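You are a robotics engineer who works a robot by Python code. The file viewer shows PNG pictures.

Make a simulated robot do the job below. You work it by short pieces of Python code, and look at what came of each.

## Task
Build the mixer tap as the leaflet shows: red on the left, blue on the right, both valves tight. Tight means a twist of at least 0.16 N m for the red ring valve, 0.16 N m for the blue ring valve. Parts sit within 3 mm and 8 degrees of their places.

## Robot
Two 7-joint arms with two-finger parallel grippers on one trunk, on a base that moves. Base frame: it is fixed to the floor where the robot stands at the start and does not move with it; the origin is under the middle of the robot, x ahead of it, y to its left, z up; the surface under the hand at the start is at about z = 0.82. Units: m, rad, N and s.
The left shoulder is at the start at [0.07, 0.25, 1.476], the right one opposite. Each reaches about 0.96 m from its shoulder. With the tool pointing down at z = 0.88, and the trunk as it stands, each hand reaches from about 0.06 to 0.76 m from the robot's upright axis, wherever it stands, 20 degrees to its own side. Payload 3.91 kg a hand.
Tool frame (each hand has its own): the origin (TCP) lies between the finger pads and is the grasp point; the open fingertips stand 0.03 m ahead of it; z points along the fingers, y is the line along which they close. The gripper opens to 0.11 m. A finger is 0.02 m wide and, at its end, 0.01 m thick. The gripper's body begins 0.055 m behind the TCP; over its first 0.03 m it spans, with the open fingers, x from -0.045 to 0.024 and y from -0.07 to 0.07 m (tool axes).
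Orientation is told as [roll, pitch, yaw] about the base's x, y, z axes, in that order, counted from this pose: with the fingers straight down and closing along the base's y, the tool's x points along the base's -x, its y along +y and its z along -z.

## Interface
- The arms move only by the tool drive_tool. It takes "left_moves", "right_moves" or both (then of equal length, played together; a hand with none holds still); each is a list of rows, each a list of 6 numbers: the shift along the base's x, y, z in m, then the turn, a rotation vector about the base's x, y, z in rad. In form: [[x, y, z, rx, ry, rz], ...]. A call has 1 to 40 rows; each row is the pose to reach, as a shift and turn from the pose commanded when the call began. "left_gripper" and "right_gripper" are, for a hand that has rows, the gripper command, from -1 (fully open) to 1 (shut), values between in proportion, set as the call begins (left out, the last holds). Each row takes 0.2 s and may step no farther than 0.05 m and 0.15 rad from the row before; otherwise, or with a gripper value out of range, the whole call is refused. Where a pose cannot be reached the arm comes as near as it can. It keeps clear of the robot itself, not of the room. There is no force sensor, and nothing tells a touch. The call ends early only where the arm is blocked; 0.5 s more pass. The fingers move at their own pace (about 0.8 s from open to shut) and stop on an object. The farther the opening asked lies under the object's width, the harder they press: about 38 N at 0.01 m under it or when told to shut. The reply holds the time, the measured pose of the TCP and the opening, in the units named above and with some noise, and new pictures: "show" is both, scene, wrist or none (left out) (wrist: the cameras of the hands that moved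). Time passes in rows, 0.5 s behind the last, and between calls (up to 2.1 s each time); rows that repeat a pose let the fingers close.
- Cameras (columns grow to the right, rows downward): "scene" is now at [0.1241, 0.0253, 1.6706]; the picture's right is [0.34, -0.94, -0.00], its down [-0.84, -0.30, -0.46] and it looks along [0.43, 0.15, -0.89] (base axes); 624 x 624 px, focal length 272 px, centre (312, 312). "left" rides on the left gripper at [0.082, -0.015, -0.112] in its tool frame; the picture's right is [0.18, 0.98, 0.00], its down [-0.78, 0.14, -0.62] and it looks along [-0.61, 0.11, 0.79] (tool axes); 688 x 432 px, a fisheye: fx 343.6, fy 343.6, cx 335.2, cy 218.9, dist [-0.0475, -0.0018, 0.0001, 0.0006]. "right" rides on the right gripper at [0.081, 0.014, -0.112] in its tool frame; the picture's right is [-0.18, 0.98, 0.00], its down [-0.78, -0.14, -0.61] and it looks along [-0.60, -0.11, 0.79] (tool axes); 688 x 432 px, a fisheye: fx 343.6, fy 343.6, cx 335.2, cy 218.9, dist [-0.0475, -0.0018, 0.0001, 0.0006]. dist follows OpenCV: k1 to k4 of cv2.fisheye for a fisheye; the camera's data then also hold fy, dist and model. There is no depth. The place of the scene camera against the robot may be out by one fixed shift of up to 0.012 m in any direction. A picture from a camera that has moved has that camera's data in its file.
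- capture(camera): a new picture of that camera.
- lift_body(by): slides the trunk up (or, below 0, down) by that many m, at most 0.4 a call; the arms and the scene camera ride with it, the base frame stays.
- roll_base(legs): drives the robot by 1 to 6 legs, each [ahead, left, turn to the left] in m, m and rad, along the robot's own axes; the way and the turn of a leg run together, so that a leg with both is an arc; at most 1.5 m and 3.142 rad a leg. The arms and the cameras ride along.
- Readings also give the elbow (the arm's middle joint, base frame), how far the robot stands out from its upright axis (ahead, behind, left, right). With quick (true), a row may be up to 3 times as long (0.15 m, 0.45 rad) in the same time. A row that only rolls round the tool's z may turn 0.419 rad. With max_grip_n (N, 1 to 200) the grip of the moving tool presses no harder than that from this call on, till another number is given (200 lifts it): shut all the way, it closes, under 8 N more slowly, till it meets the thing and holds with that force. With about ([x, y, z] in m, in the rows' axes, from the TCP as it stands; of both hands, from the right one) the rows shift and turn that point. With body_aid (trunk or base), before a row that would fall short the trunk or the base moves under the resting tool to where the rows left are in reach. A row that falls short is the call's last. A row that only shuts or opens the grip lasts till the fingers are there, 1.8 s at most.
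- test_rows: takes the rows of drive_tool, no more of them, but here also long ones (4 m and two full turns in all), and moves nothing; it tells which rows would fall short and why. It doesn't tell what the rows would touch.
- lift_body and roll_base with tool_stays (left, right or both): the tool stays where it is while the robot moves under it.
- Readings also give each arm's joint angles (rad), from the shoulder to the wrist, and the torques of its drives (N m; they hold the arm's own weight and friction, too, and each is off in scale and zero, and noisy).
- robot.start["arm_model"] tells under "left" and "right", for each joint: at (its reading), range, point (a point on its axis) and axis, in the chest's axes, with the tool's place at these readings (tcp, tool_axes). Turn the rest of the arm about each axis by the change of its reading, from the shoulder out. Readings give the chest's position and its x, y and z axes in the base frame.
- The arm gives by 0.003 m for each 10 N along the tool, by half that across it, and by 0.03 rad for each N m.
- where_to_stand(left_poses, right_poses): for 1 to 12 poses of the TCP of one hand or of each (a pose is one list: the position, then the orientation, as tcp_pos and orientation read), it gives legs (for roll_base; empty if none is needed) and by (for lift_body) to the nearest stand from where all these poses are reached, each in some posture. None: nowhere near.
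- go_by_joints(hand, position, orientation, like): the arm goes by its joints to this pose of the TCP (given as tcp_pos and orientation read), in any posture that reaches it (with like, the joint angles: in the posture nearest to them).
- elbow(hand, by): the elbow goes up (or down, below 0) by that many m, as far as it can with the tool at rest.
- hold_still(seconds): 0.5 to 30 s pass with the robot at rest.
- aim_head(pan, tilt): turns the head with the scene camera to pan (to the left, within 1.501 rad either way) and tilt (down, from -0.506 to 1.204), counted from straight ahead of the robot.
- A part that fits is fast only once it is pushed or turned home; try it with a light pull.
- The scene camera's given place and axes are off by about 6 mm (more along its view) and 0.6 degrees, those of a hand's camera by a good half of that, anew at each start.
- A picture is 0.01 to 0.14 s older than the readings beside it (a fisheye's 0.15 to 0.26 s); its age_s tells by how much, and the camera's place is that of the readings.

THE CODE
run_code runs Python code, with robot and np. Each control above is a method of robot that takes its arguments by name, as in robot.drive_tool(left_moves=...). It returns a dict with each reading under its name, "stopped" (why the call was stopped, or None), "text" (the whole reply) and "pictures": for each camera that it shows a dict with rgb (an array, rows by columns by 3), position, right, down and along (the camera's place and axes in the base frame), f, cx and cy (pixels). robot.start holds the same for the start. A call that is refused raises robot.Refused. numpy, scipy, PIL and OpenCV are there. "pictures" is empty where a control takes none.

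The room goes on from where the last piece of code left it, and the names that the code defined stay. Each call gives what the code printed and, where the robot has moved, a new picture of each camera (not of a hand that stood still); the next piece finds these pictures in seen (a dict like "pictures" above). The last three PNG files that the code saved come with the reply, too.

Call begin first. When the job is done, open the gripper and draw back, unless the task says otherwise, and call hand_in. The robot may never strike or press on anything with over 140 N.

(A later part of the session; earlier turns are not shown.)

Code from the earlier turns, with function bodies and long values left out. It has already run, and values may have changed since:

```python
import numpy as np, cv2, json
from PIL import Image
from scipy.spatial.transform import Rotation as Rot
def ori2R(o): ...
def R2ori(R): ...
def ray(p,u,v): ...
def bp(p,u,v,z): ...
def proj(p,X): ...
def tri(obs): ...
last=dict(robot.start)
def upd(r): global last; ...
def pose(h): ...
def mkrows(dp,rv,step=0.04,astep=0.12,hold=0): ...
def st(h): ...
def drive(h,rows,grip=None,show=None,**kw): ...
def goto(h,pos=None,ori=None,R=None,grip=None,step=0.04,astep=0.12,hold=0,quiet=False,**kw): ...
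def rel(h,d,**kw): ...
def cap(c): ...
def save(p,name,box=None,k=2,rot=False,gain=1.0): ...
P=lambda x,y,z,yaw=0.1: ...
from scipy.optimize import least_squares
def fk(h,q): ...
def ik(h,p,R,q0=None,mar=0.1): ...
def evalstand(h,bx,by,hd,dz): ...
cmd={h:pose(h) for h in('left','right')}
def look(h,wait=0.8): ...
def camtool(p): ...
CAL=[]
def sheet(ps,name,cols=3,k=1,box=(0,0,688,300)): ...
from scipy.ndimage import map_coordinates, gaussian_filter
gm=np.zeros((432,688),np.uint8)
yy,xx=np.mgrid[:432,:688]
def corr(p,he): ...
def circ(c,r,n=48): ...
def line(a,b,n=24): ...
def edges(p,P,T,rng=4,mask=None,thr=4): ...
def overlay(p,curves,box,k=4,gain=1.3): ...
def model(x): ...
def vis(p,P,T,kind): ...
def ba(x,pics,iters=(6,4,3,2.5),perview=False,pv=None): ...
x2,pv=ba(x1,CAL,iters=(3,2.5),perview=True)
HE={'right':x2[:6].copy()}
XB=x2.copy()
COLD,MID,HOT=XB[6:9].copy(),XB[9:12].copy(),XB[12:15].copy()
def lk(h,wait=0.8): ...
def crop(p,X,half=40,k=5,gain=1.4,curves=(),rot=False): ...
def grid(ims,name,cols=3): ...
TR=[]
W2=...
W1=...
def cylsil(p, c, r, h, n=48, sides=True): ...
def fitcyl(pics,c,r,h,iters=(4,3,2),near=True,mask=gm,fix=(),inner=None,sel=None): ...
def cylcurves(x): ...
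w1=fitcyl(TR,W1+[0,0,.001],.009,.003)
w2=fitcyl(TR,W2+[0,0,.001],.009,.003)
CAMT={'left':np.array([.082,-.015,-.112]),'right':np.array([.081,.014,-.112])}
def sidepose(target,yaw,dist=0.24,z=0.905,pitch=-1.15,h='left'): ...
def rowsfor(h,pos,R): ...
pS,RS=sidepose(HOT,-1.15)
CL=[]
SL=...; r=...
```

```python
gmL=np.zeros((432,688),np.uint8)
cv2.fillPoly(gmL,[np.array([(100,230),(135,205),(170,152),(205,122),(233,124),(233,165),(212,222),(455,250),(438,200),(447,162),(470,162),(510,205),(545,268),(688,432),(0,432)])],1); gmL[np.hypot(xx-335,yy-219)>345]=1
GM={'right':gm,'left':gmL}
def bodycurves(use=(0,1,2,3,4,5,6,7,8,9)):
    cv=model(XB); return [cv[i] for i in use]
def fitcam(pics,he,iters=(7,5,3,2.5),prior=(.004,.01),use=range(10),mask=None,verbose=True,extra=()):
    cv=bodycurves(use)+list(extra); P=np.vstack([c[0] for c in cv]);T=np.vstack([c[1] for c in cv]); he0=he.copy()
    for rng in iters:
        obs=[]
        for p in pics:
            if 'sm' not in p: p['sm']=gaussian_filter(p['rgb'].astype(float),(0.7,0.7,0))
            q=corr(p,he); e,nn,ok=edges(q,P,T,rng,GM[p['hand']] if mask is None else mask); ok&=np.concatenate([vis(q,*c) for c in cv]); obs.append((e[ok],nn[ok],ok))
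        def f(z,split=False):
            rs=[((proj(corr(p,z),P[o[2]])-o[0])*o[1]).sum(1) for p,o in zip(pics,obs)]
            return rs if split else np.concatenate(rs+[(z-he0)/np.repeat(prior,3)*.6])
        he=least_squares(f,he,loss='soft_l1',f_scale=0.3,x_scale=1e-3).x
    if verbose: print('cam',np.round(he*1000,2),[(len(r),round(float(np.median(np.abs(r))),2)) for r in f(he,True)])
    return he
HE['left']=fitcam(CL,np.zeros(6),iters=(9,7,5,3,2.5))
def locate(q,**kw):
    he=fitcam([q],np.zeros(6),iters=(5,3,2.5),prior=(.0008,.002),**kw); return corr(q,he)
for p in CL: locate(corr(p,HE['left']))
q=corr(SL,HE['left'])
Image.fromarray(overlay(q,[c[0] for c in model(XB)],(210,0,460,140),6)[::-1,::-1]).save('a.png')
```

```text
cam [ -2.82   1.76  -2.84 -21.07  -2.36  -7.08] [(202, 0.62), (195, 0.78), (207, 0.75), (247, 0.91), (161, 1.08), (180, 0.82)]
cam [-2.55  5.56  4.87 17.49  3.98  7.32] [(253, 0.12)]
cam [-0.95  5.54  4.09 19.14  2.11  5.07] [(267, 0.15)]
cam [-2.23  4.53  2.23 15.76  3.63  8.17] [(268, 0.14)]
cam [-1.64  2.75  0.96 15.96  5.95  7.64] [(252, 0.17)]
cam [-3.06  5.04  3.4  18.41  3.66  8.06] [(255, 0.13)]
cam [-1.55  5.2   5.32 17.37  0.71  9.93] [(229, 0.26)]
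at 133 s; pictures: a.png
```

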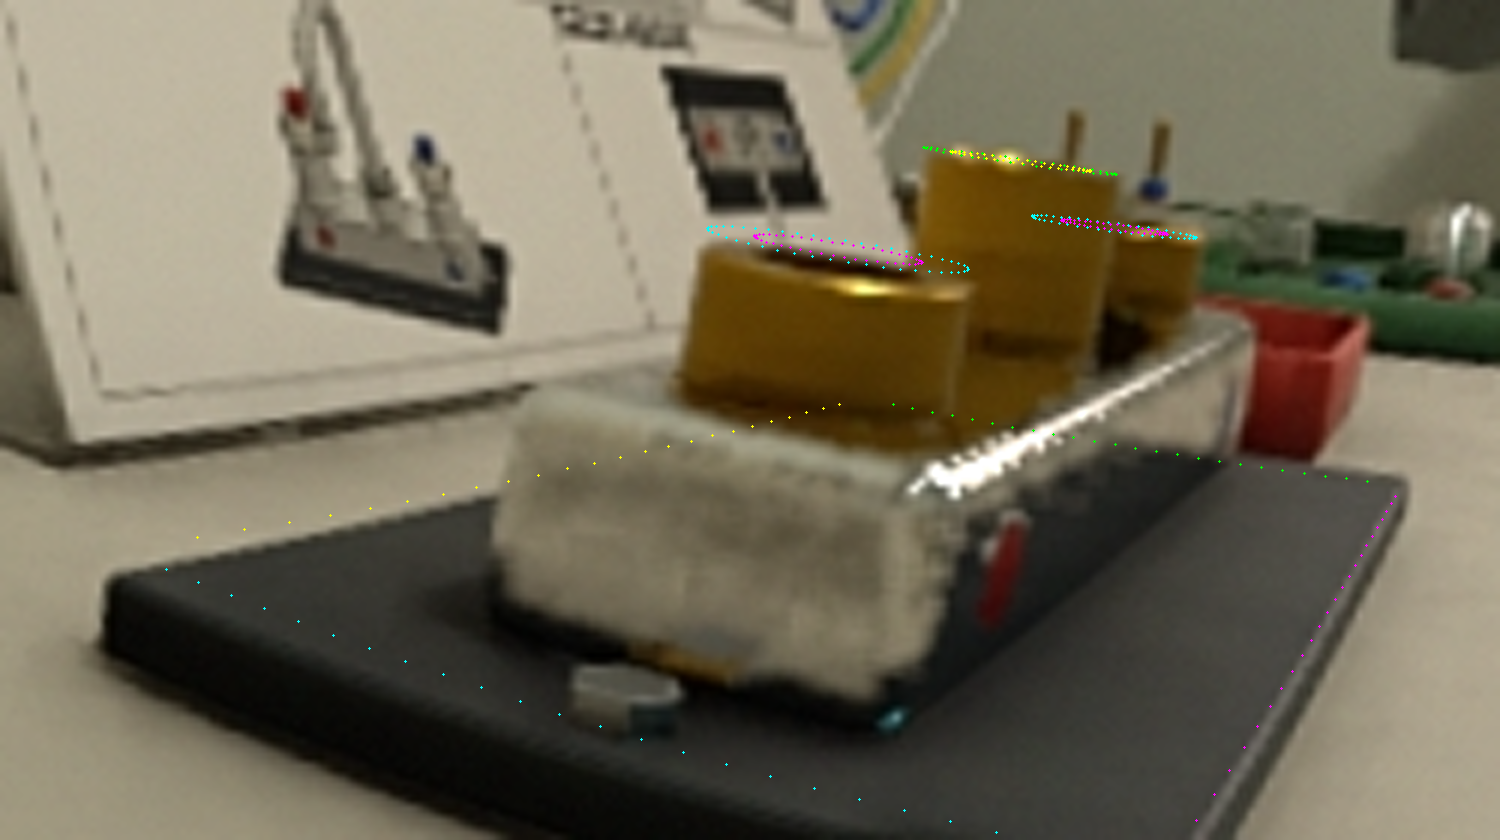

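```python
HE['left']=fitcam(CL,HE['left']+np.array([-2,5,3.5,17.5,3.3,7.7])/1000,iters=(5,3,2.5),prior=(.01,.03))
from scipy.sparse import lil_matrix
def ba2(x,heL,pics,pv,iters=(3,2.5)):
    n=len(x)
    for rng in iters:
        obs=[]
        for i,p in enumerate(pics):
            if 'sm' not in p: p['sm']=gaussian_filter(p['rgb'].astype(float),(0.7,0.7,0))
            q=corr(p,(x[:6] if p['hand']=='right' else heL)+pv[i]); cv=model(x)
            P=np.vstack([c[0] for c in cv]);T=np.vstack([c[1] for c in cv]); v=np.concatenate([vis(q,*c) for c in cv])
            e,nn,ok=edges(q,P,T,rng,GM[p['hand']]); ok&=v; obs.append((e[ok],nn[ok],ok))
        def f(z,split=False):
            xx_=z[:n]; hl=z[n:n+6]; pv_=z[n+6:].reshape(-1,6)
            P=np.vstack([c[0] for c in model(xx_)])
            rs=[((proj(corr(p,(xx_[:6] if p['hand']=='right' else hl)+pv_[i]),P[o[2]])-o[0])*o[1]).sum(1) for i,(p,o) in enumerate(zip(pics,obs))]
            if split: return rs
            r=np.concatenate(rs); r=np.sign(r)*np.sqrt(2*.09*(np.sqrt(1+r*r/.09)-1))
            return np.concatenate([r,(pv_/np.array([.0006]*3+[.0017]*3)).ravel()*.5])
        o=least_squares(f,np.r_[x,heL,pv.ravel()],x_scale=1e-3,max_nfev=20)
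        x=o.x[:n];heL=o.x[n:n+6];pv=o.x[n+6:].reshape(-1,6)
    print([round(float(np.median(np.abs(r))),2) for r in f(o.x,True)])
    return x,heL,pv
x3,hl,pv3=ba2(XB,HE['left'],CAL+CL,np.vstack([pv,np.zeros((len(CL),6))]))
print(np.round(x3*1000,2),np.round(hl*1000,2)); print(np.round(pv3*1000,1))
q=corr(SL,hl)
Image.fromarray(overlay(q,[c[0] for c in model(x3)],(210,0,460,140),6)[::-1,::-1]).save('a.png')
```

```text
cam [-4.83  5.7   0.83 -8.54  0.83 -0.74] [(260, 0.47), (269, 0.77), (269, 0.66), (115, 1.5), (256, 0.63), (235, 0.7)]
[0.11, 0.12, 0.15, 0.09, 0.13, 0.13, 0.12, 0.1, 0.13, 0.13, 0.13, 0.17, 0.1, 0.1, 0.12, 0.13, 0.13, 0.13, 0.12, 0.23]
[ -1.16  -0.82  -1.14  -6.07   7.73   3.51 471.09 455.62 883.23 464.17 529.81 895.12 457.2  604.2  883.17  15.59  10.04  14.88  10.86 463.98 529.99
 833.63  93.48 123.89  59.4 ] [-4.65  6.07  0.57 -2.15  2.06  1.02]
[[ 0.9 -0.1 -0.4 -0.6 -0.1  0. ]
 [ 0.  -0.2 -0.4  0.4  0.2 -0.6]
 [-0.4 -0.6  0.   0.6 -0.6 -2.4]
 [ 0.1 -0.6  0.1  1.4  1.3  0.1]
 [ 0.7  1.   0.2 -1.3 -0.1 -0.8]
 [ 0.4  0.2 -0.6 -0.2 -0.5  0.5]
 [ 1.1 -0.5  0.5  1.2  1.6  0.6]
 [-1.5  0.1  0.5 -0.1 -0.9  0.1]
 [-0.1  1.   0.5 -0.5  0.3 -0.7]
 [-0.6  0.3 -0.7 -0.6  1.8 -0.6]
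 [ 0.9  0.4  0.2 -1.3 -1.5  1. ]
 [-0.6 -0.5  0.5 -0.4  0.   0.8]
 [-0.6 -0.2 -0.5  0.5 -0.8  0.7]
 [-0.4 -0.2  0.   0.8 -0.6  1.3]
 [-0.4  0.5  0.6 -0.3  0.3 -0.2]
 [ 0.7  0.3  0.9  0.3 -0.1 -1.2]
 [-0.   0.1 -0.3 -1.1 -0.8  0.4]
 [ 0.2 -1.2 -1.3  0.1  1.4 -0. ]
 [-0.7 -0.1  0.1  0.9 -0.3 -0.2]
 [ 0.3  0.5 -0.1  0.1 -0.5  1.2]]
at 133 s; pictures: a.png
```

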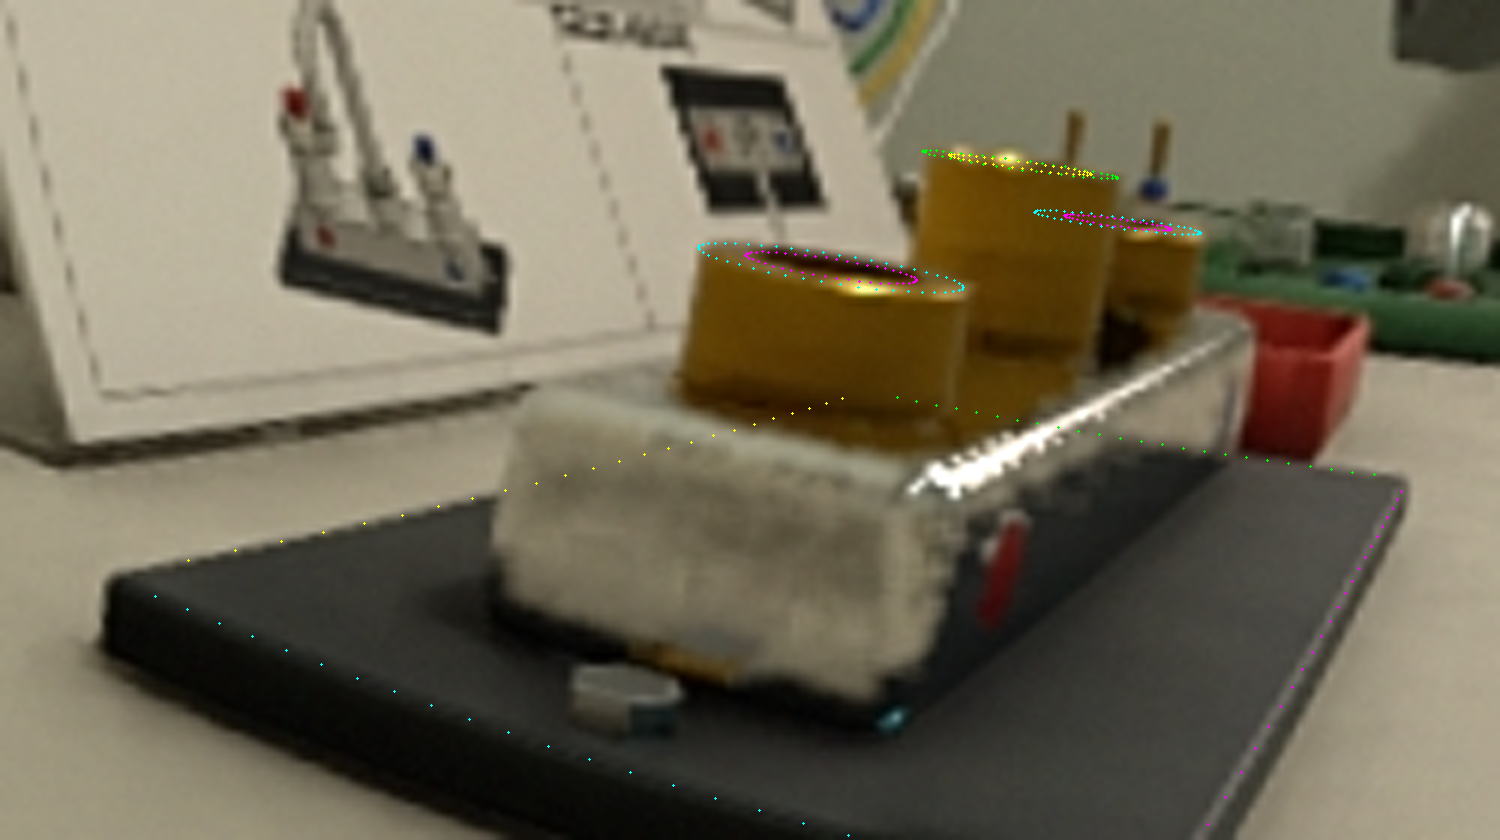

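```python
XB=x3.copy(); HE={'right':x3[:6].copy(),'left':hl.copy()}
COLD,MID,HOT=XB[6:9].copy(),XB[9:12].copy(),XB[12:15].copy(); YAW=XB[22]
def recorr(q):
    r=corr(q['raw'],HE[q['hand']]); r['raw']=q['raw']; return r
TR=[recorr(q) for q in TR]
w1=fitcyl(TR,w1[:3],.0095,.003); w2=fitcyl(TR,w2[:3],.0095,.003)
def g(w): return 1-2*w/0.11
goto('right',[0.46,0.40,0.99],[0,0,YAW],grip=g(0.019),quiet=True)
goto('right',HOT+[0,0,0.07],quiet=True)
goto('right',HOT+[0,0,0.036],step=0.015)
pr=lk('right'); pl=lk('left',0.5); st('right')
def toolpts(p,pts): return p['tcp']+np.atleast_2d(pts)@p['R'].T
tips=np.array([[sx*.01,sy*(.0095+t),.03] for sx in(-1,1) for sy in(-1,1) for t in(0,.01)])
grid([crop(pr,HOT,60,6,1.6,[toolpts(pr,tips),circ(HOT,.01)[0]]),crop(pl,HOT+[0,0,.01],45,8,1.6,[toolpts(pr,tips),circ(HOT,.0156)[0]],rot=True)],'a.png',2)
```

```text
fit mm [491.43  -3.44 836.1    9.45   2.97   0.  ] res [(48, 0.29), (31, 1.12), (36, 1.0), (48, 0.15), (38, 0.34)]
fit mm [483.01  50.71 836.16   9.54   2.86   0.  ] res [(48, 0.21), (40, 1.27), (33, 1.03), (48, 0.4), (41, 0.36)]
right pos [0.4576, 0.6046, 0.9183] ori [0.004, 0.002, 0.091] w 0.0193 cmd [0.4572 0.6042 0.9192] [0.     0.     0.0935] t 138.7
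right pos [0.4574, 0.6048, 0.9182] ori [0.004, 0.002, 0.091] w 0.0193 cmd [0.4572 0.6042 0.9192] [0.     0.     0.0935] t 140.0
at 140 s; pictures: scene, right, a.png
```

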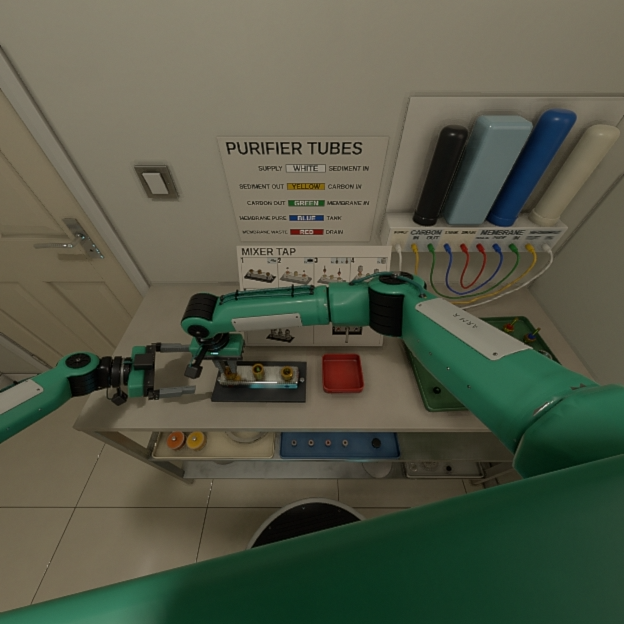

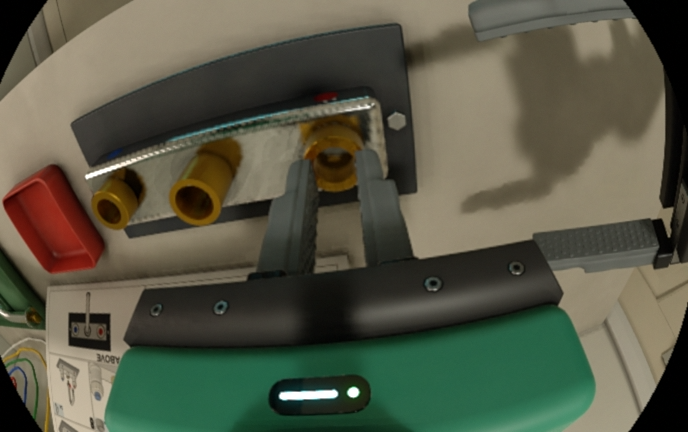

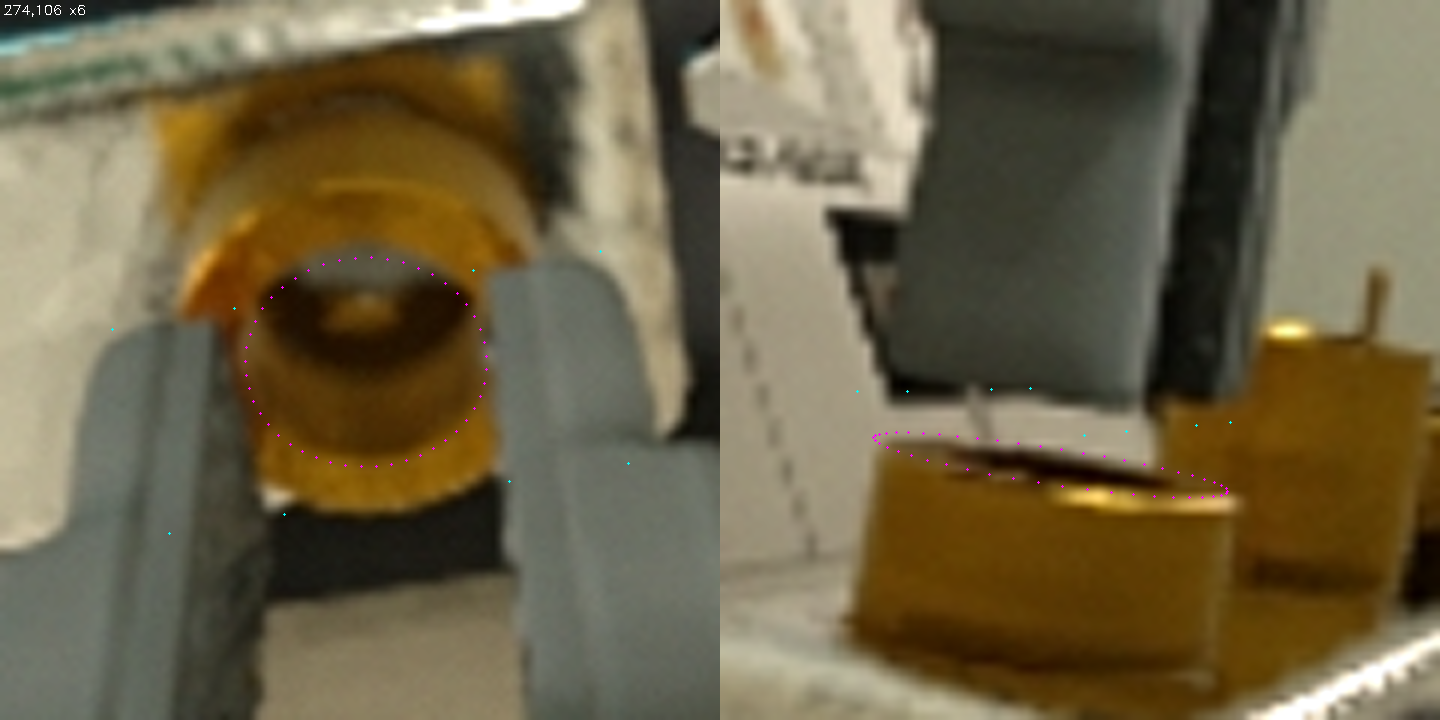

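```python
MOUNT={}
for h,ps in (('right',CAL+[q['raw'] for q in TR]),('left',CL+[SL])):
    ts=np.array([camtool(p)[0] for p in ps]); Cm=Rot.from_matrix([camtool(p)[1] for p in ps]).mean().as_matrix()
    t=ts.mean(0); print(h,t,ts.std(0))
    if h=='right': t=np.array([.081,.0138,-.112])
    else: t=np.array([.082,-.015,-.112])
    MOUNT[h]=(t+Cm@HE[h][:3],Cm@Rot.from_rotvec(HE[h][3:]).as_matrix())
def toolof(q):
    t,C=MOUNT[q['hand']]; Rw=np.stack([q['right'],q['down'],q['along']],1)@C.T
    return q['position']-Rw@t,Rw
def camat(q,pos,R):
    t,C=MOUNT[q['hand']]; r=dict(q); r['position']=pos+R@t; r['right'],r['down'],r['along']=(R@C).T; return r
def fuse(q):
    # average of camera reading, TCP reading and command
    a,Ra=toolof(q); pos=(a+q['tcp']+q['cmd'][0])/3
    R=Rot.from_matrix([Ra,q['R']]).mean().as_matrix()
    r=camat(q,pos,R); r['tool']=(pos,R); return r
goto('right',HOT+[0,0,0.10],quiet=True)
goto('right',[0.48,0.3,0.98],quiet=True,grip=g(0.032))
goto('right',w2[:3]+[0,0,0.08],quiet=True)
goto('right',w2[:3]+[0,0,0.036],step=0.015)
p=fuse(lk('right')); print(p['tool'][0],R2ori(p['tool'][1]))
w=fitcyl([p],w2[:3],w2[3],.003,fix=(2,4),mask=None); print('offset',(w[:3]-p['tool'][0])*1000)
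grid([crop(p,w[:3],60,6,1.8,cylcurves(w))],'a.png',1)
```

```text
right [ 0.081   0.0138 -0.1122] [0.0009 0.0008 0.0006]
left [ 0.0822 -0.0141 -0.1115] [0.0009 0.001  0.0007]
right pos [0.4811, 0.0509, 0.8713] ori [0.004, 0.003, 0.091] w 0.0326 cmd [0.483  0.0507 0.8722] [0.     0.     0.0935] t 146.6
[0.4819 0.05   0.8717] [0.003  0.0016 0.0914]
fit mm [483.54  51.53 836.16   9.55   3.     0.  ] res [(37, 0.13)]
offset [  1.6826   1.5637 -35.5205]
at 147 s; pictures: scene, right, a.png
```

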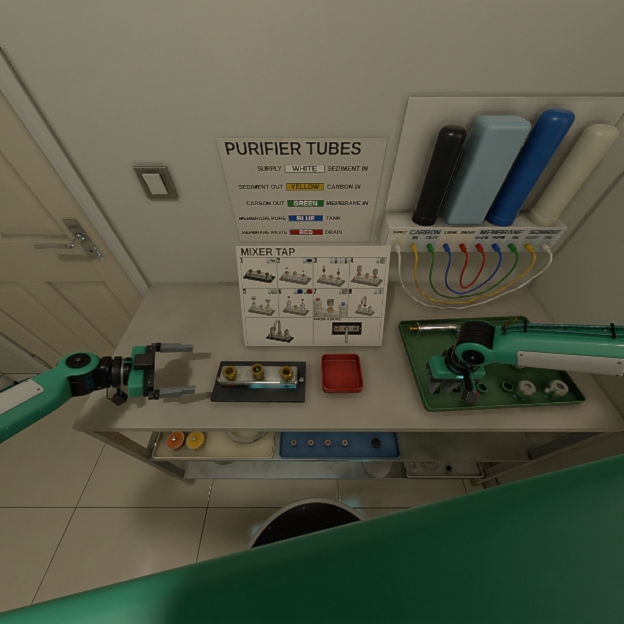

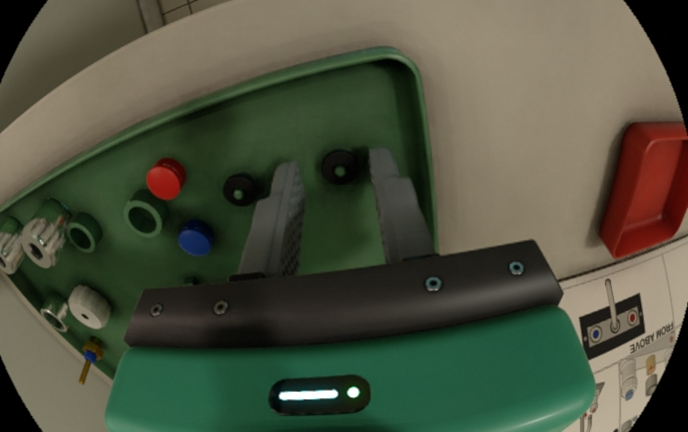

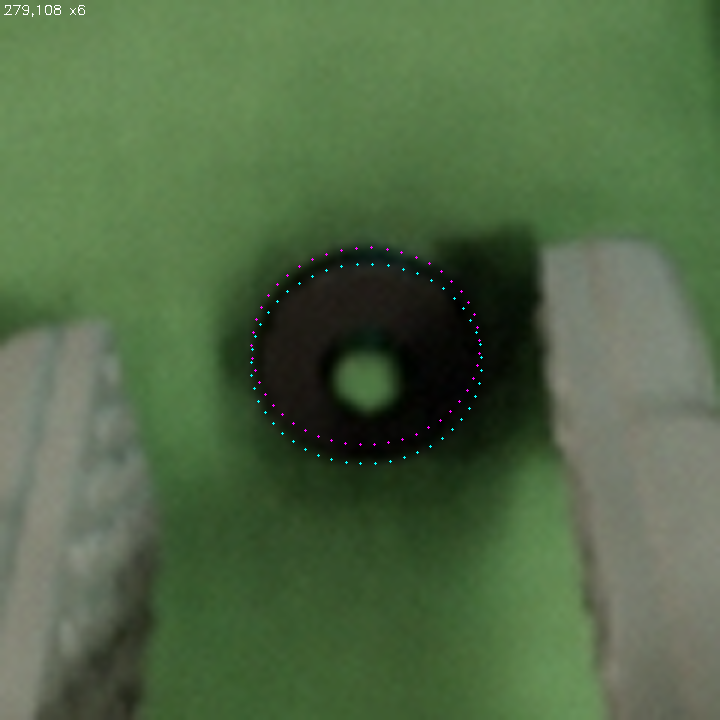

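```python
goto('right',[cmd['right'][0][0]+.0015,cmd['right'][0][1]+.0014,0.8635],step=0.004)
p=fuse(lk('right')); w=fitcyl([p],w[:3],w2[3],.003,fix=(2,4),mask=None); print('offset',(w[:3]-p['tool'][0])*1000)
im1=crop(p,w[:3],50,6,1.8,cylcurves(w))
def grip(h,v,n=None,rows=6):
    kw={} if n is None else dict(max_grip_n=n)
    r=drive(h,[[0]*6]*rows,grip=v,**kw); print('width',last[h+'_gripper_width']); return r
grip('right',1,12,8)
p=fuse(lk('right')); st('right')
grid([im1,crop(p,w[:3],50,6,1.8)],'a.png',2)
```

```text
right pos [0.4829, 0.0529, 0.8629] ori [0.004, 0.003, 0.091] w 0.0326 cmd [0.4845 0.0521 0.8635] [0.     0.     0.0935] t 148.2
fit mm [483.84  51.38 836.16   9.59   3.     0.  ] res [(32, 0.13)]
offset [  0.2461  -1.2284 -27.2323]
width 0.0186
right pos [0.483, 0.0529, 0.8633] ori [0.004, 0.002, 0.091] w 0.0186 cmd [0.4845 0.0521 0.8635] [0.     0.     0.0935] t 152.6
at 153 s; pictures: scene, right, a.png
```

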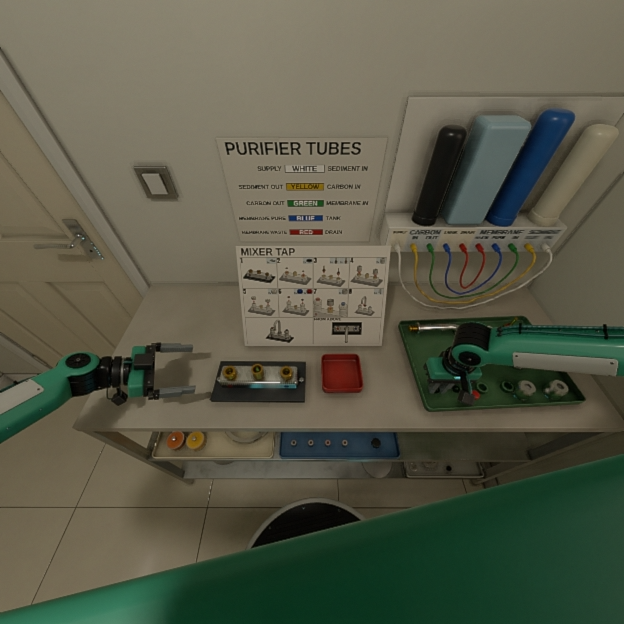

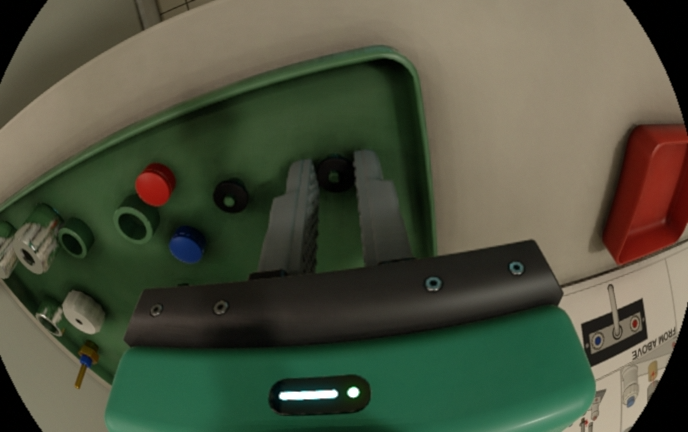

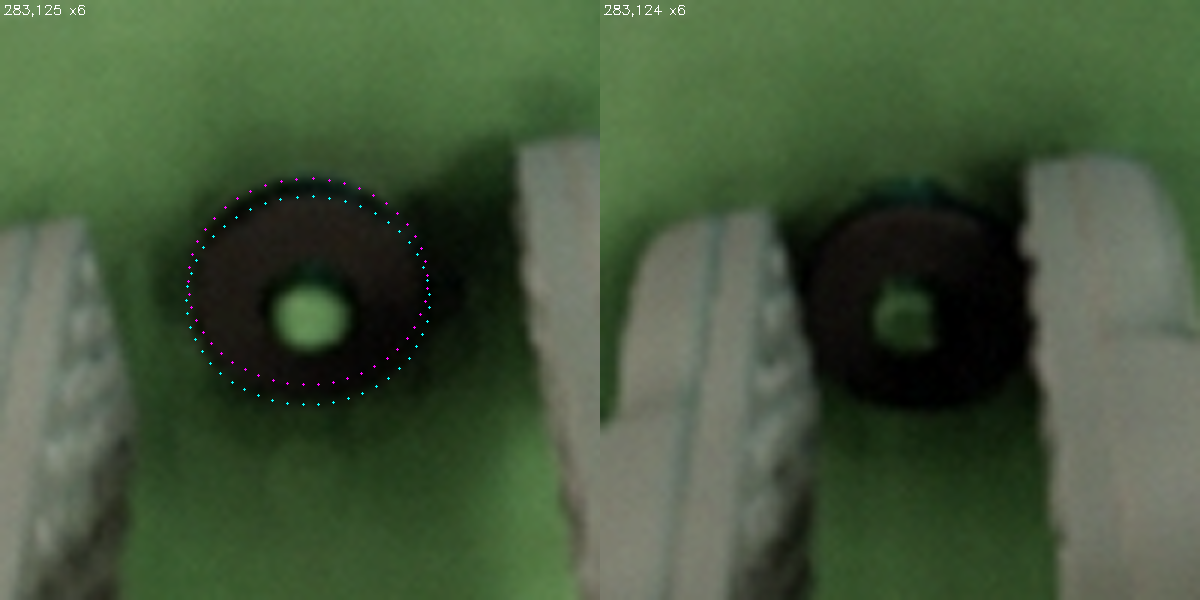

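```python
rel('right',[0,-0.0005,0.012],step=0.003)
rel('right',[0,0,0.09],step=0.03,quiet=True)
p0=lk('right'); 
goto('right',[0.47,0.40,0.98],quiet=True)
goto('right',HOT+[0,0,0.08],quiet=True)
goto('right',HOT+[0,0,0.038],step=0.012)
pr=fuse(lk('right')); pl=lk('left',0.5); st('right')
grid([crop(pr,HOT,60,6,1.6),crop(pl,HOT+[0,0,.01],45,8,1.6,rot=True)],'a.png',2)
```

```text
right pos [0.4848, 0.0511, 0.8733] ori [0.004, 0.0, 0.091] w 0.0186 cmd [0.4845 0.0516 0.8755] [0.     0.     0.0935] t 153.9
right pos [0.4547, 0.6044, 0.9202] ori [0.002, 0.002, 0.091] w 0.0186 cmd [0.4572 0.6042 0.9212] [0.     0.     0.0935] t 162.7
right pos [0.4547, 0.6045, 0.9202] ori [0.002, 0.002, 0.091] w 0.0186 cmd [0.4572 0.6042 0.9212] [0.     0.     0.0935] t 164.0
at 164 s; pictures: scene, right, a.png
```

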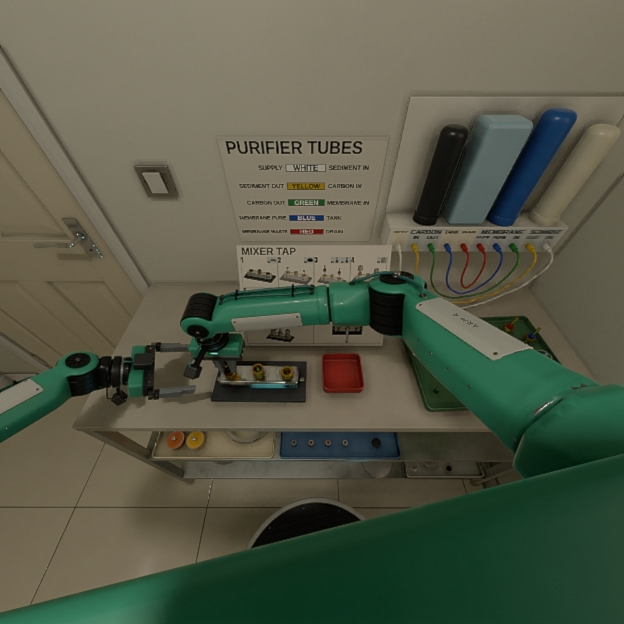

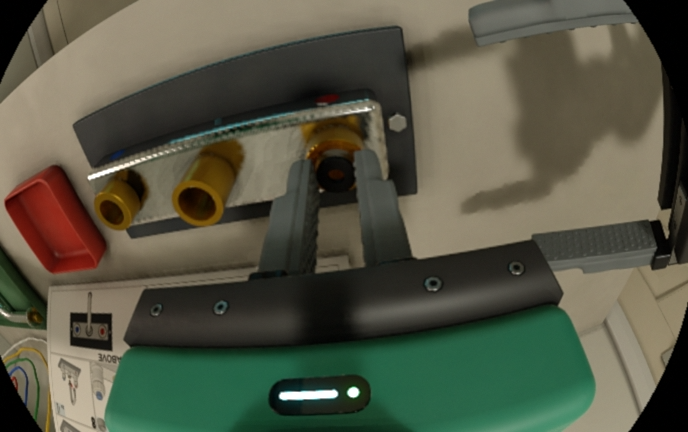

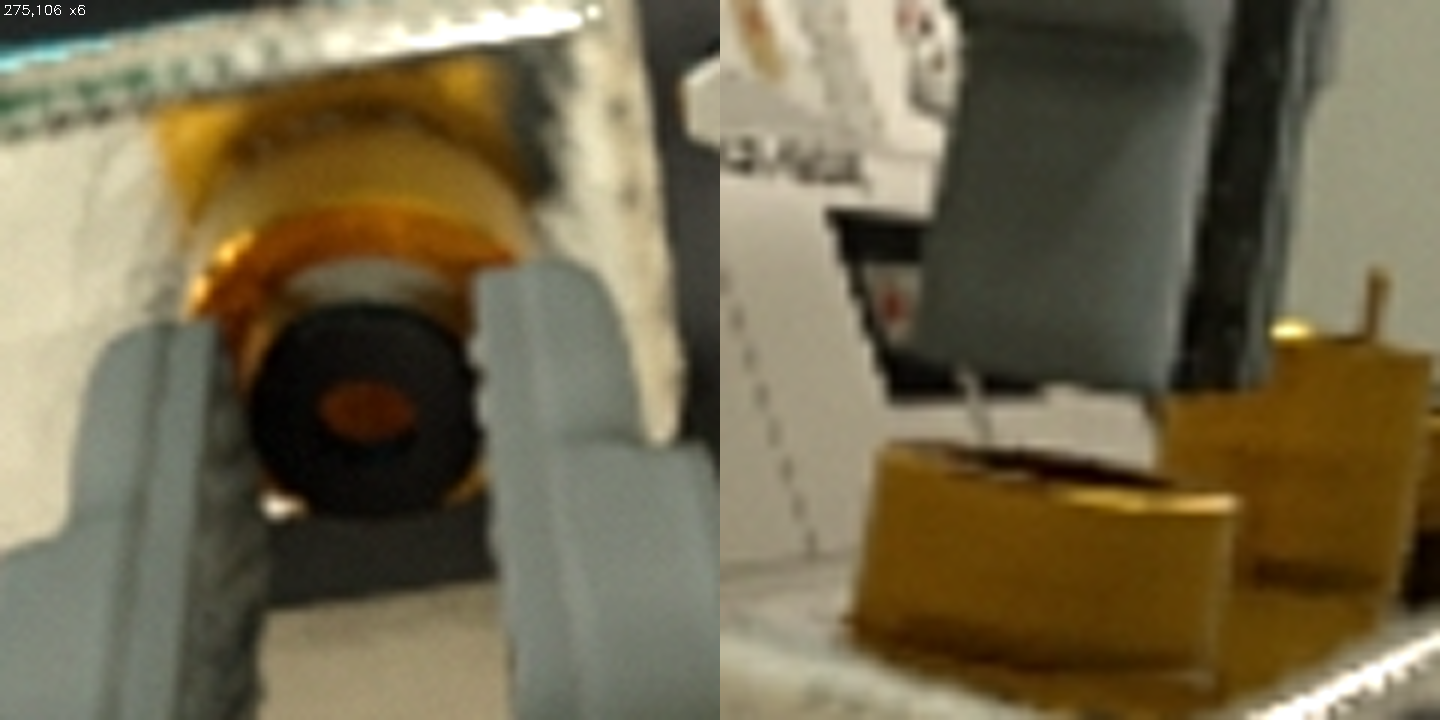

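```python
bar=np.zeros((432,688),np.uint8); cv2.fillPoly(bar,[np.array([(120,282),(545,228),(570,232),(688,432),(0,432)])],1); bar[np.hypot(xx-335,yy-219)>345]=1
def fmask(q,extra=None,w=None):
    pos,R=toolof(q); m=bar.copy(); w=q['w'] if w is None else w
    for sy in(-1,1):
        for (z0,z1,t,hx) in((0.005,0.031,.0125,.0115),(-.06,.014,.022,.014)):
            pts=np.array([[sx*hx,sy*(w/2+d),z] for sx in(-1,1) for d in(-.0005,t) for z in(z0,z1)])
            cv2.fillConvexPoly(m,cv2.convexHull(np.round(proj(q,pos+pts@R.T)).astype(np.int32)),1)
    if extra is not None: cv2.fillConvexPoly(m,cv2.convexHull(np.round(proj(q,extra)).astype(np.int32)),1)
    return cv2.dilate(m,np.ones((3,3),np.uint8))
def locR(q,held=None,**kw):
    pos,R=toolof(q); ex=None if held is None else pos+held@R.T
    r=locate(q,mask=fmask(q,ex),**kw); r['tool']=toolof(r); return r
def heldcyl(r,z0,z1):
    return np.vstack([circ([0,0,z0],r)[0],circ([0,0,z1],r)[0]])
q=locR(pr,heldcyl(.0105,.026,.031)); pos,R=q['tool']; print(pos,R2ori(R))
c0=pos+R@[0,0,.0272]
wa=fitcyl([q],c0,.0094,.003,fix=(2,4),mask=fmask(q),inner=None)
WT=R.T@(wa[:3]-pos); print('in tool',WT*1000,'offset',(wa[:3]-HOT)*1000)
grid([crop(q,HOT,50,8,1.8,cylcurves(wa)+[circ(HOT,.01)[0],circ(HOT,.0156)[0]])],'a.png',1)
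```

```text
cam [ 0.33 -0.05 -0.74 -0.84 -2.36 -0.75] [(206, 0.14)]
[0.4555 0.6046 0.9211] [0.0001 0.001  0.0898]
fit mm [456.27 604.13 893.87   9.48   3.     0.  ] res [(28, 0.16)]
in tool [-0.7768 -0.5692 27.1992] offset [-0.9335 -0.0705 10.7043]
at 164 s; pictures: a.png
```

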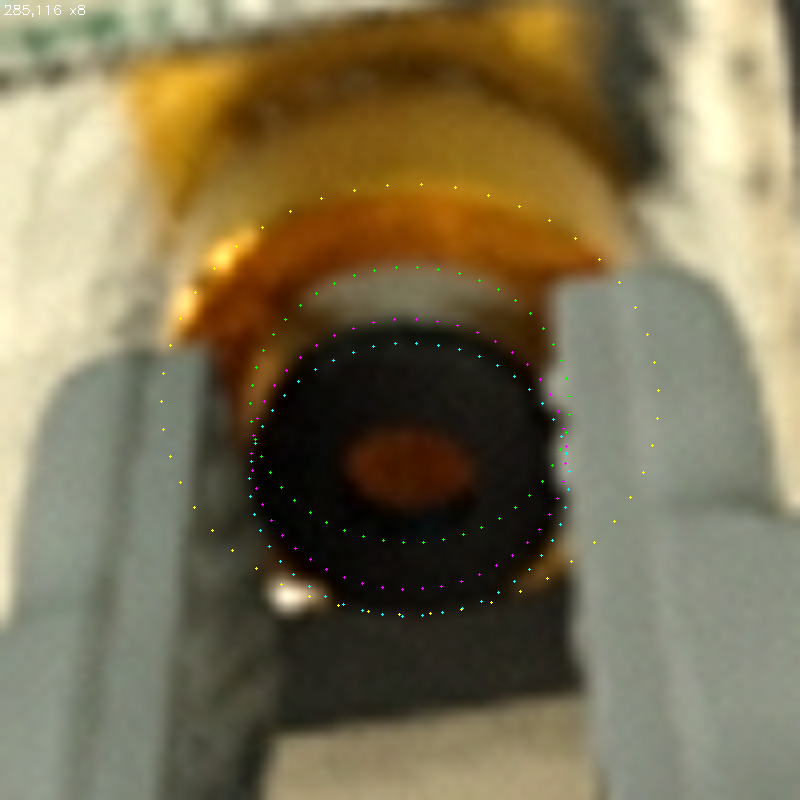

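```python
goto('right',HOT+[0,0,0.040],[0,0,1.99],astep=0.2)
pr=fuse(lk('right')); pl=lk('left',0.5)
q=locR(pr,heldcyl(.0105,.026,.031)); pos,R=q['tool']; print(pos,R2ori(R))
def sidecurves(c,r,z0,z1,cam,n=8):
    d=np.array(c[:2])-cam[:2]; D=np.linalg.norm(d); d/=D; nrm=np.array([-d[1],d[0]]); sa=r/D; out=[]
    for sg in(1,-1):
        xy=np.array(c[:2])+r*(sg*nrm*np.sqrt(1-sa*sa)-d*sa); P,T=line([*xy,z0],[*xy,z1],n); out.append((P,T,'i'))
    return out
def locL(pl,extra=None,use=(0,1,6,7,8,9)):
    if extra is None: extra=sidecurves(HOT,XB[15],HOT[2]-.012,HOT[2]-.001,pl['position'])+sidecurves(MID,XB[17],MID[2]-.008,MID[2]-.001,pl['position'])
    return locate(pl,use=use,extra=extra)
ql=locL(pl)
wc=np.r_[pos+R@WT,.0095,.003]
grid([crop(q,HOT,45,8,1.8,cylcurves(wc)+[circ(HOT,.01)[0],circ(HOT,.0156)[0]]),crop(ql,HOT+[0,0,.005],36,10,1.8,cylcurves(wc)+[circ(HOT,.01)[0],circ(HOT,.0156)[0]],rot=True)],'a.png',2)
```

```text
right pos [0.4572, 0.606, 0.9229] ori [0.006, -0.001, 1.991] w 0.0186 cmd [0.4572 0.6042 0.9232] [0.   0.   1.99] t 166.5
cam [ 0.49 -0.37 -0.16 -2.99  1.14  0.04] [(103, 0.14)]
[0.4562 0.6044 0.923 ] [ 0.0055 -0.0061  1.988 ]
cam [-0.46 -1.27  0.44 -8.21  9.14 -8.01] [(108, 0.74)]
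at 168 s; pictures: scene, right, a.png
```

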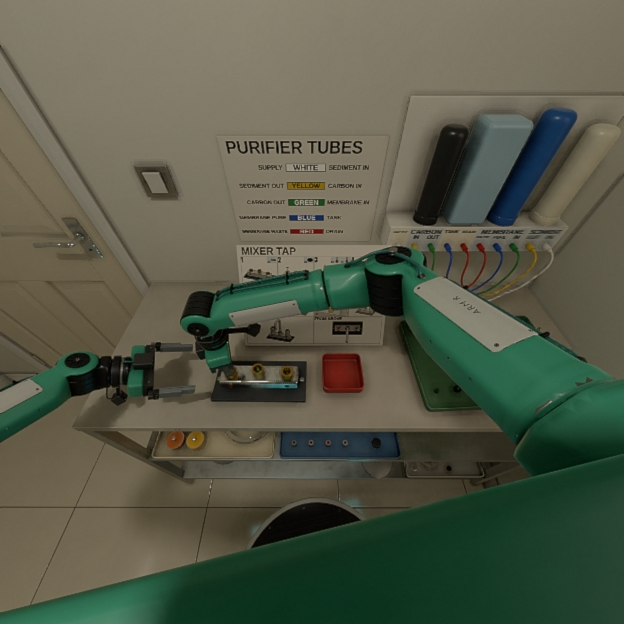

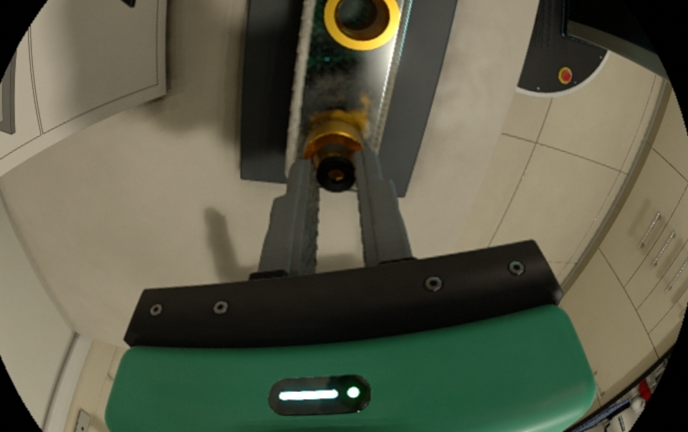

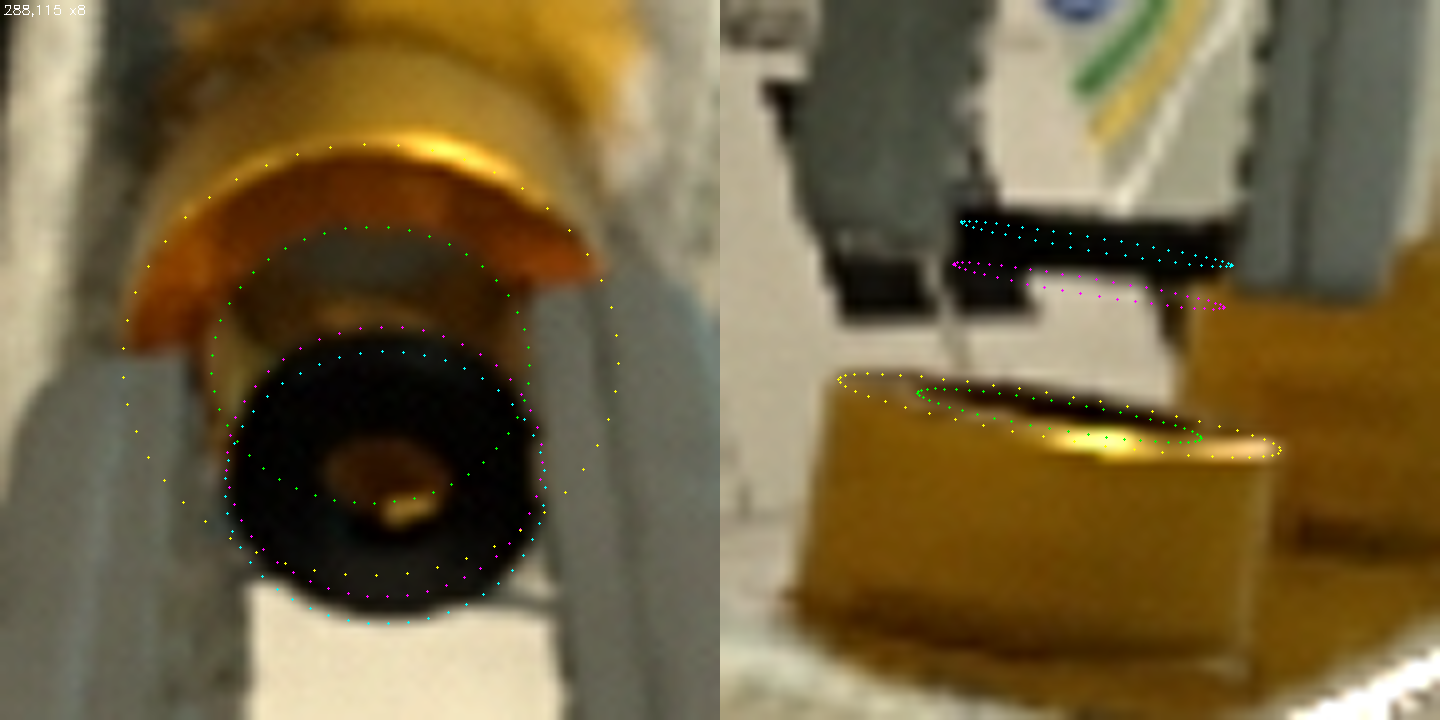

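```python
WT=np.array([-0.0001,-0.00057,0.026])
def servo(ptool,target,held=None,tol=0.00025,n=8,gain=0.8,ztol=0.0004,**kw):
    for i in range(n):
        q=locR(fuse(lk('right',0.6)),held,verbose=False,**kw); pos,R=q['tool']; e=np.array(target)-(pos+R@ptool)
        print(i,'err mm',np.round(e*1000,2),'ori',np.round(R2ori(R),3))
        if np.linalg.norm(e[:2])<tol and abs(e[2])<ztol: break
        if i<n-1:
            r=rel('right',e*gain,step=0.004,quiet=True)
            if r['stopped']: break
    return q
HW=heldcyl(.0105,.025,.031)
q=servo(WT,HOT+[0,0,.003+.0015],HW)
pl=lk('left',0.5); pos,R=q['tool']; wc=np.r_[pos+R@WT,.0095,.003]
ql=dict(ql,rgb=pl['rgb'])
grid([crop(q,HOT,36,10,1.8,cylcurves(wc)+[circ(HOT,.01)[0],circ(HOT,.0156)[0]]),crop(ql,HOT+[0,0,.005],36,10,1.8,cylcurves(wc)+[circ(HOT,.01)[0],circ(HOT,.0156)[0]],rot=True),crop(q,HOT,36,10,2.2),crop(ql,HOT+[0,0,.005],36,10,2.2,rot=True)],'a.png',2)
```

```text
0 err mm [ 0.75 -0.59 -9.27] ori [ 0.006 -0.006  1.988]
1 err mm [-0.09  0.08 -2.18] ori [ 0.006 -0.003  1.988]
2 err mm [ 0.05 -0.07 -0.3 ] ori [ 0.006 -0.004  1.988]
at 171 s; pictures: scene, right, a.png
```

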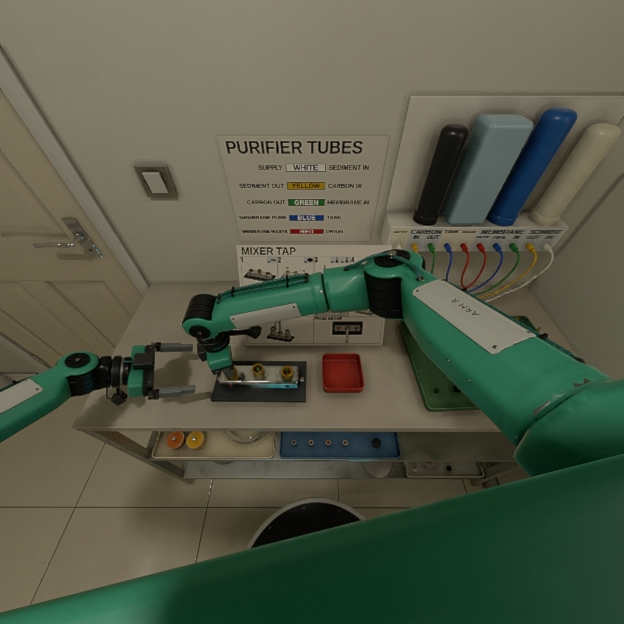

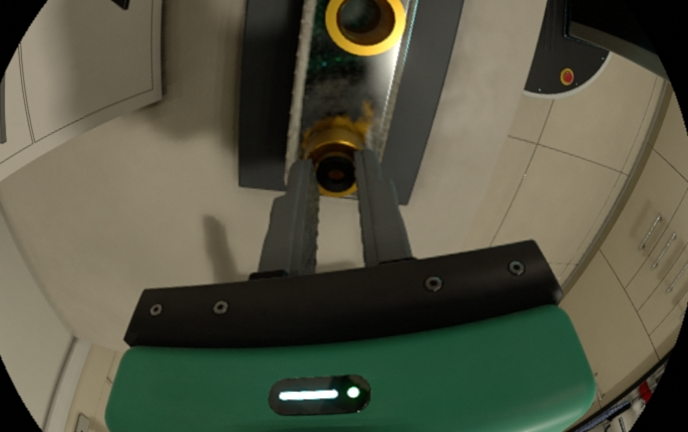

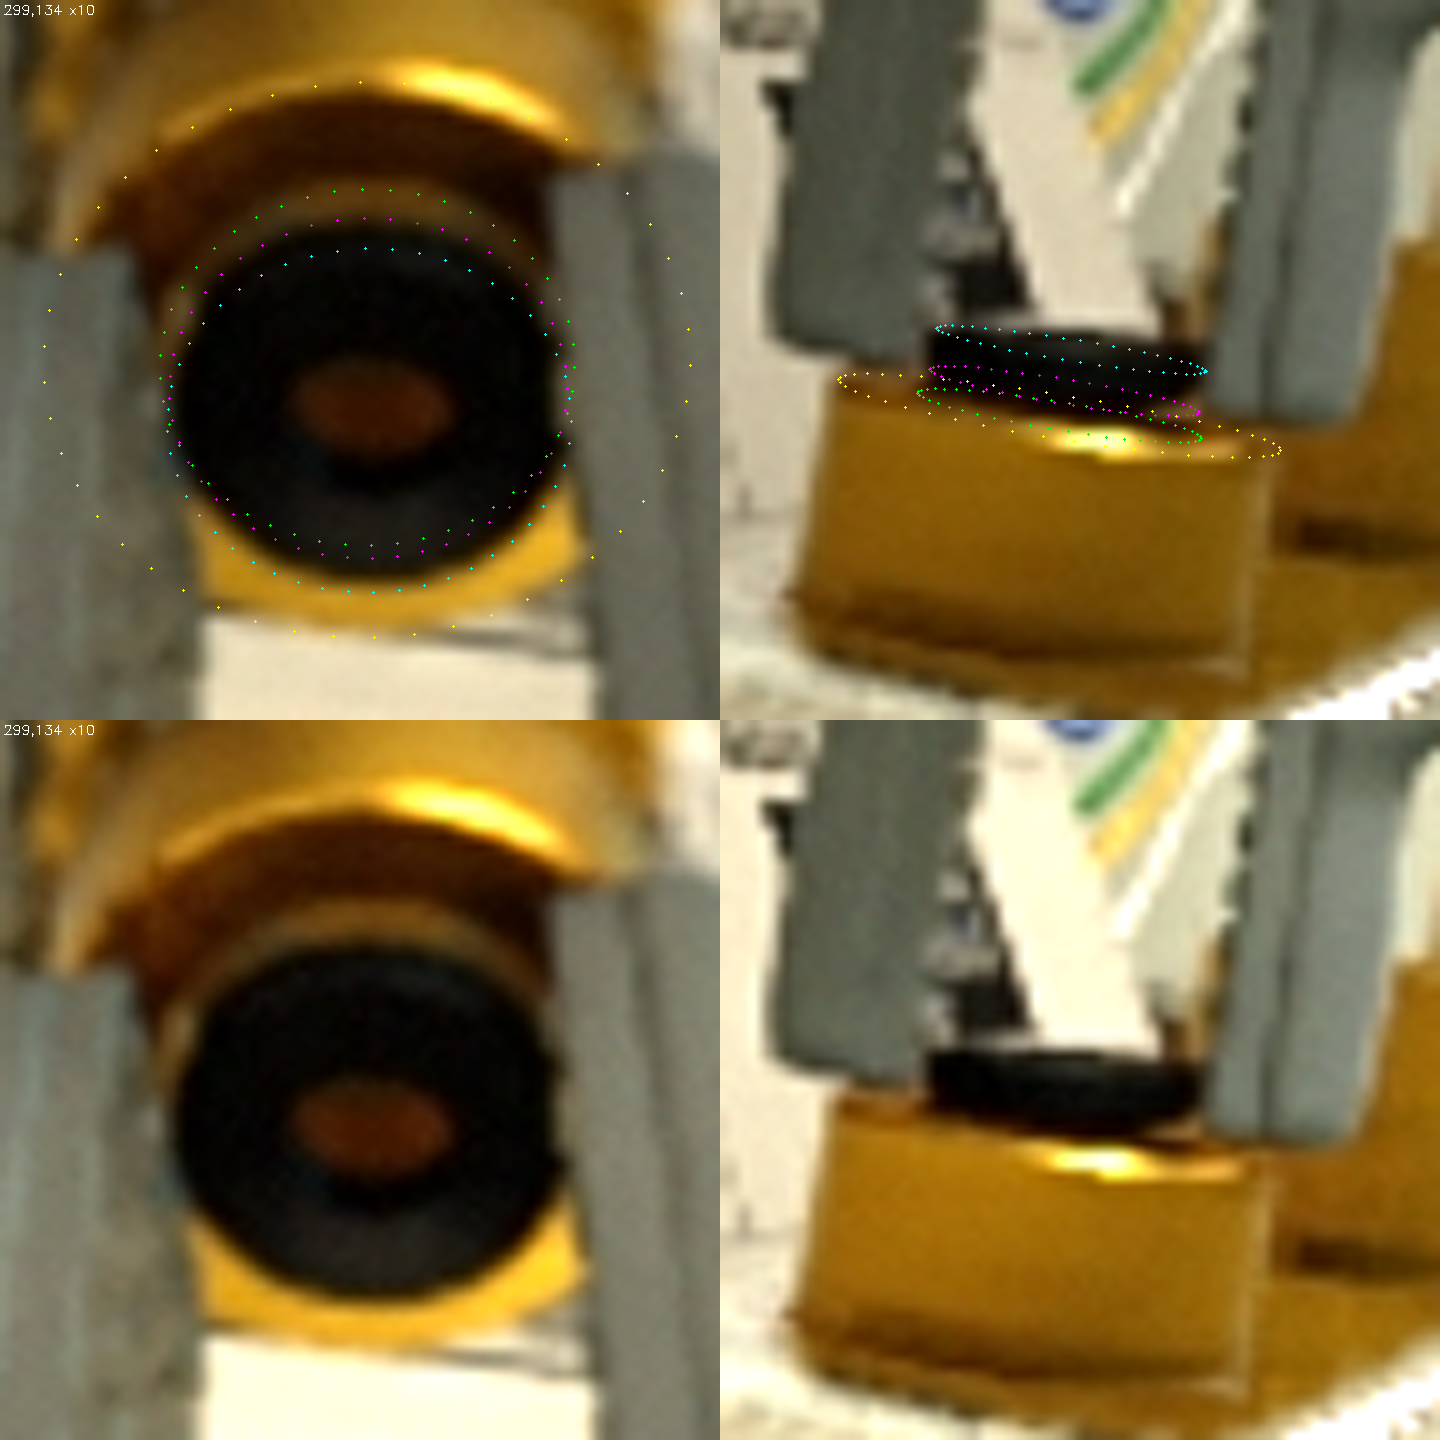

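```python
tx=R[:,0]*np.array([1,1,0])
q=servo(WT,HOT+[0,0,.003+.0001]+tx*0.0002,HW,tol=0.0002,ztol=0.0003,n=5,gain=0.9)
pl=lk('left',0.5); pos,R=q['tool']; wc=np.r_[pos+R@WT,.0095,.003]
ql=dict(ql,rgb=pl['rgb'])
grid([crop(q,HOT,36,10,2.2),crop(ql,HOT+[0,0,.005],36,10,2.2,rot=True)],'a.png',2)
```

```text
0 err mm [ 0.08 -0.24 -1.72] ori [ 0.006 -0.004  1.988]
1 err mm [ 0.25  0.34 -0.39] ori [ 0.006 -0.003  1.987]
2 err mm [ 0.18  0.23 -0.51] ori [ 0.007 -0.004  1.988]
3 err mm [ 0.18  0.22 -0.47] ori [ 0.007 -0.004  1.988]
4 err mm [ 0.16  0.11 -0.44] ori [ 0.007 -0.002  1.987]
at 176 s; pictures: scene, a.png
```

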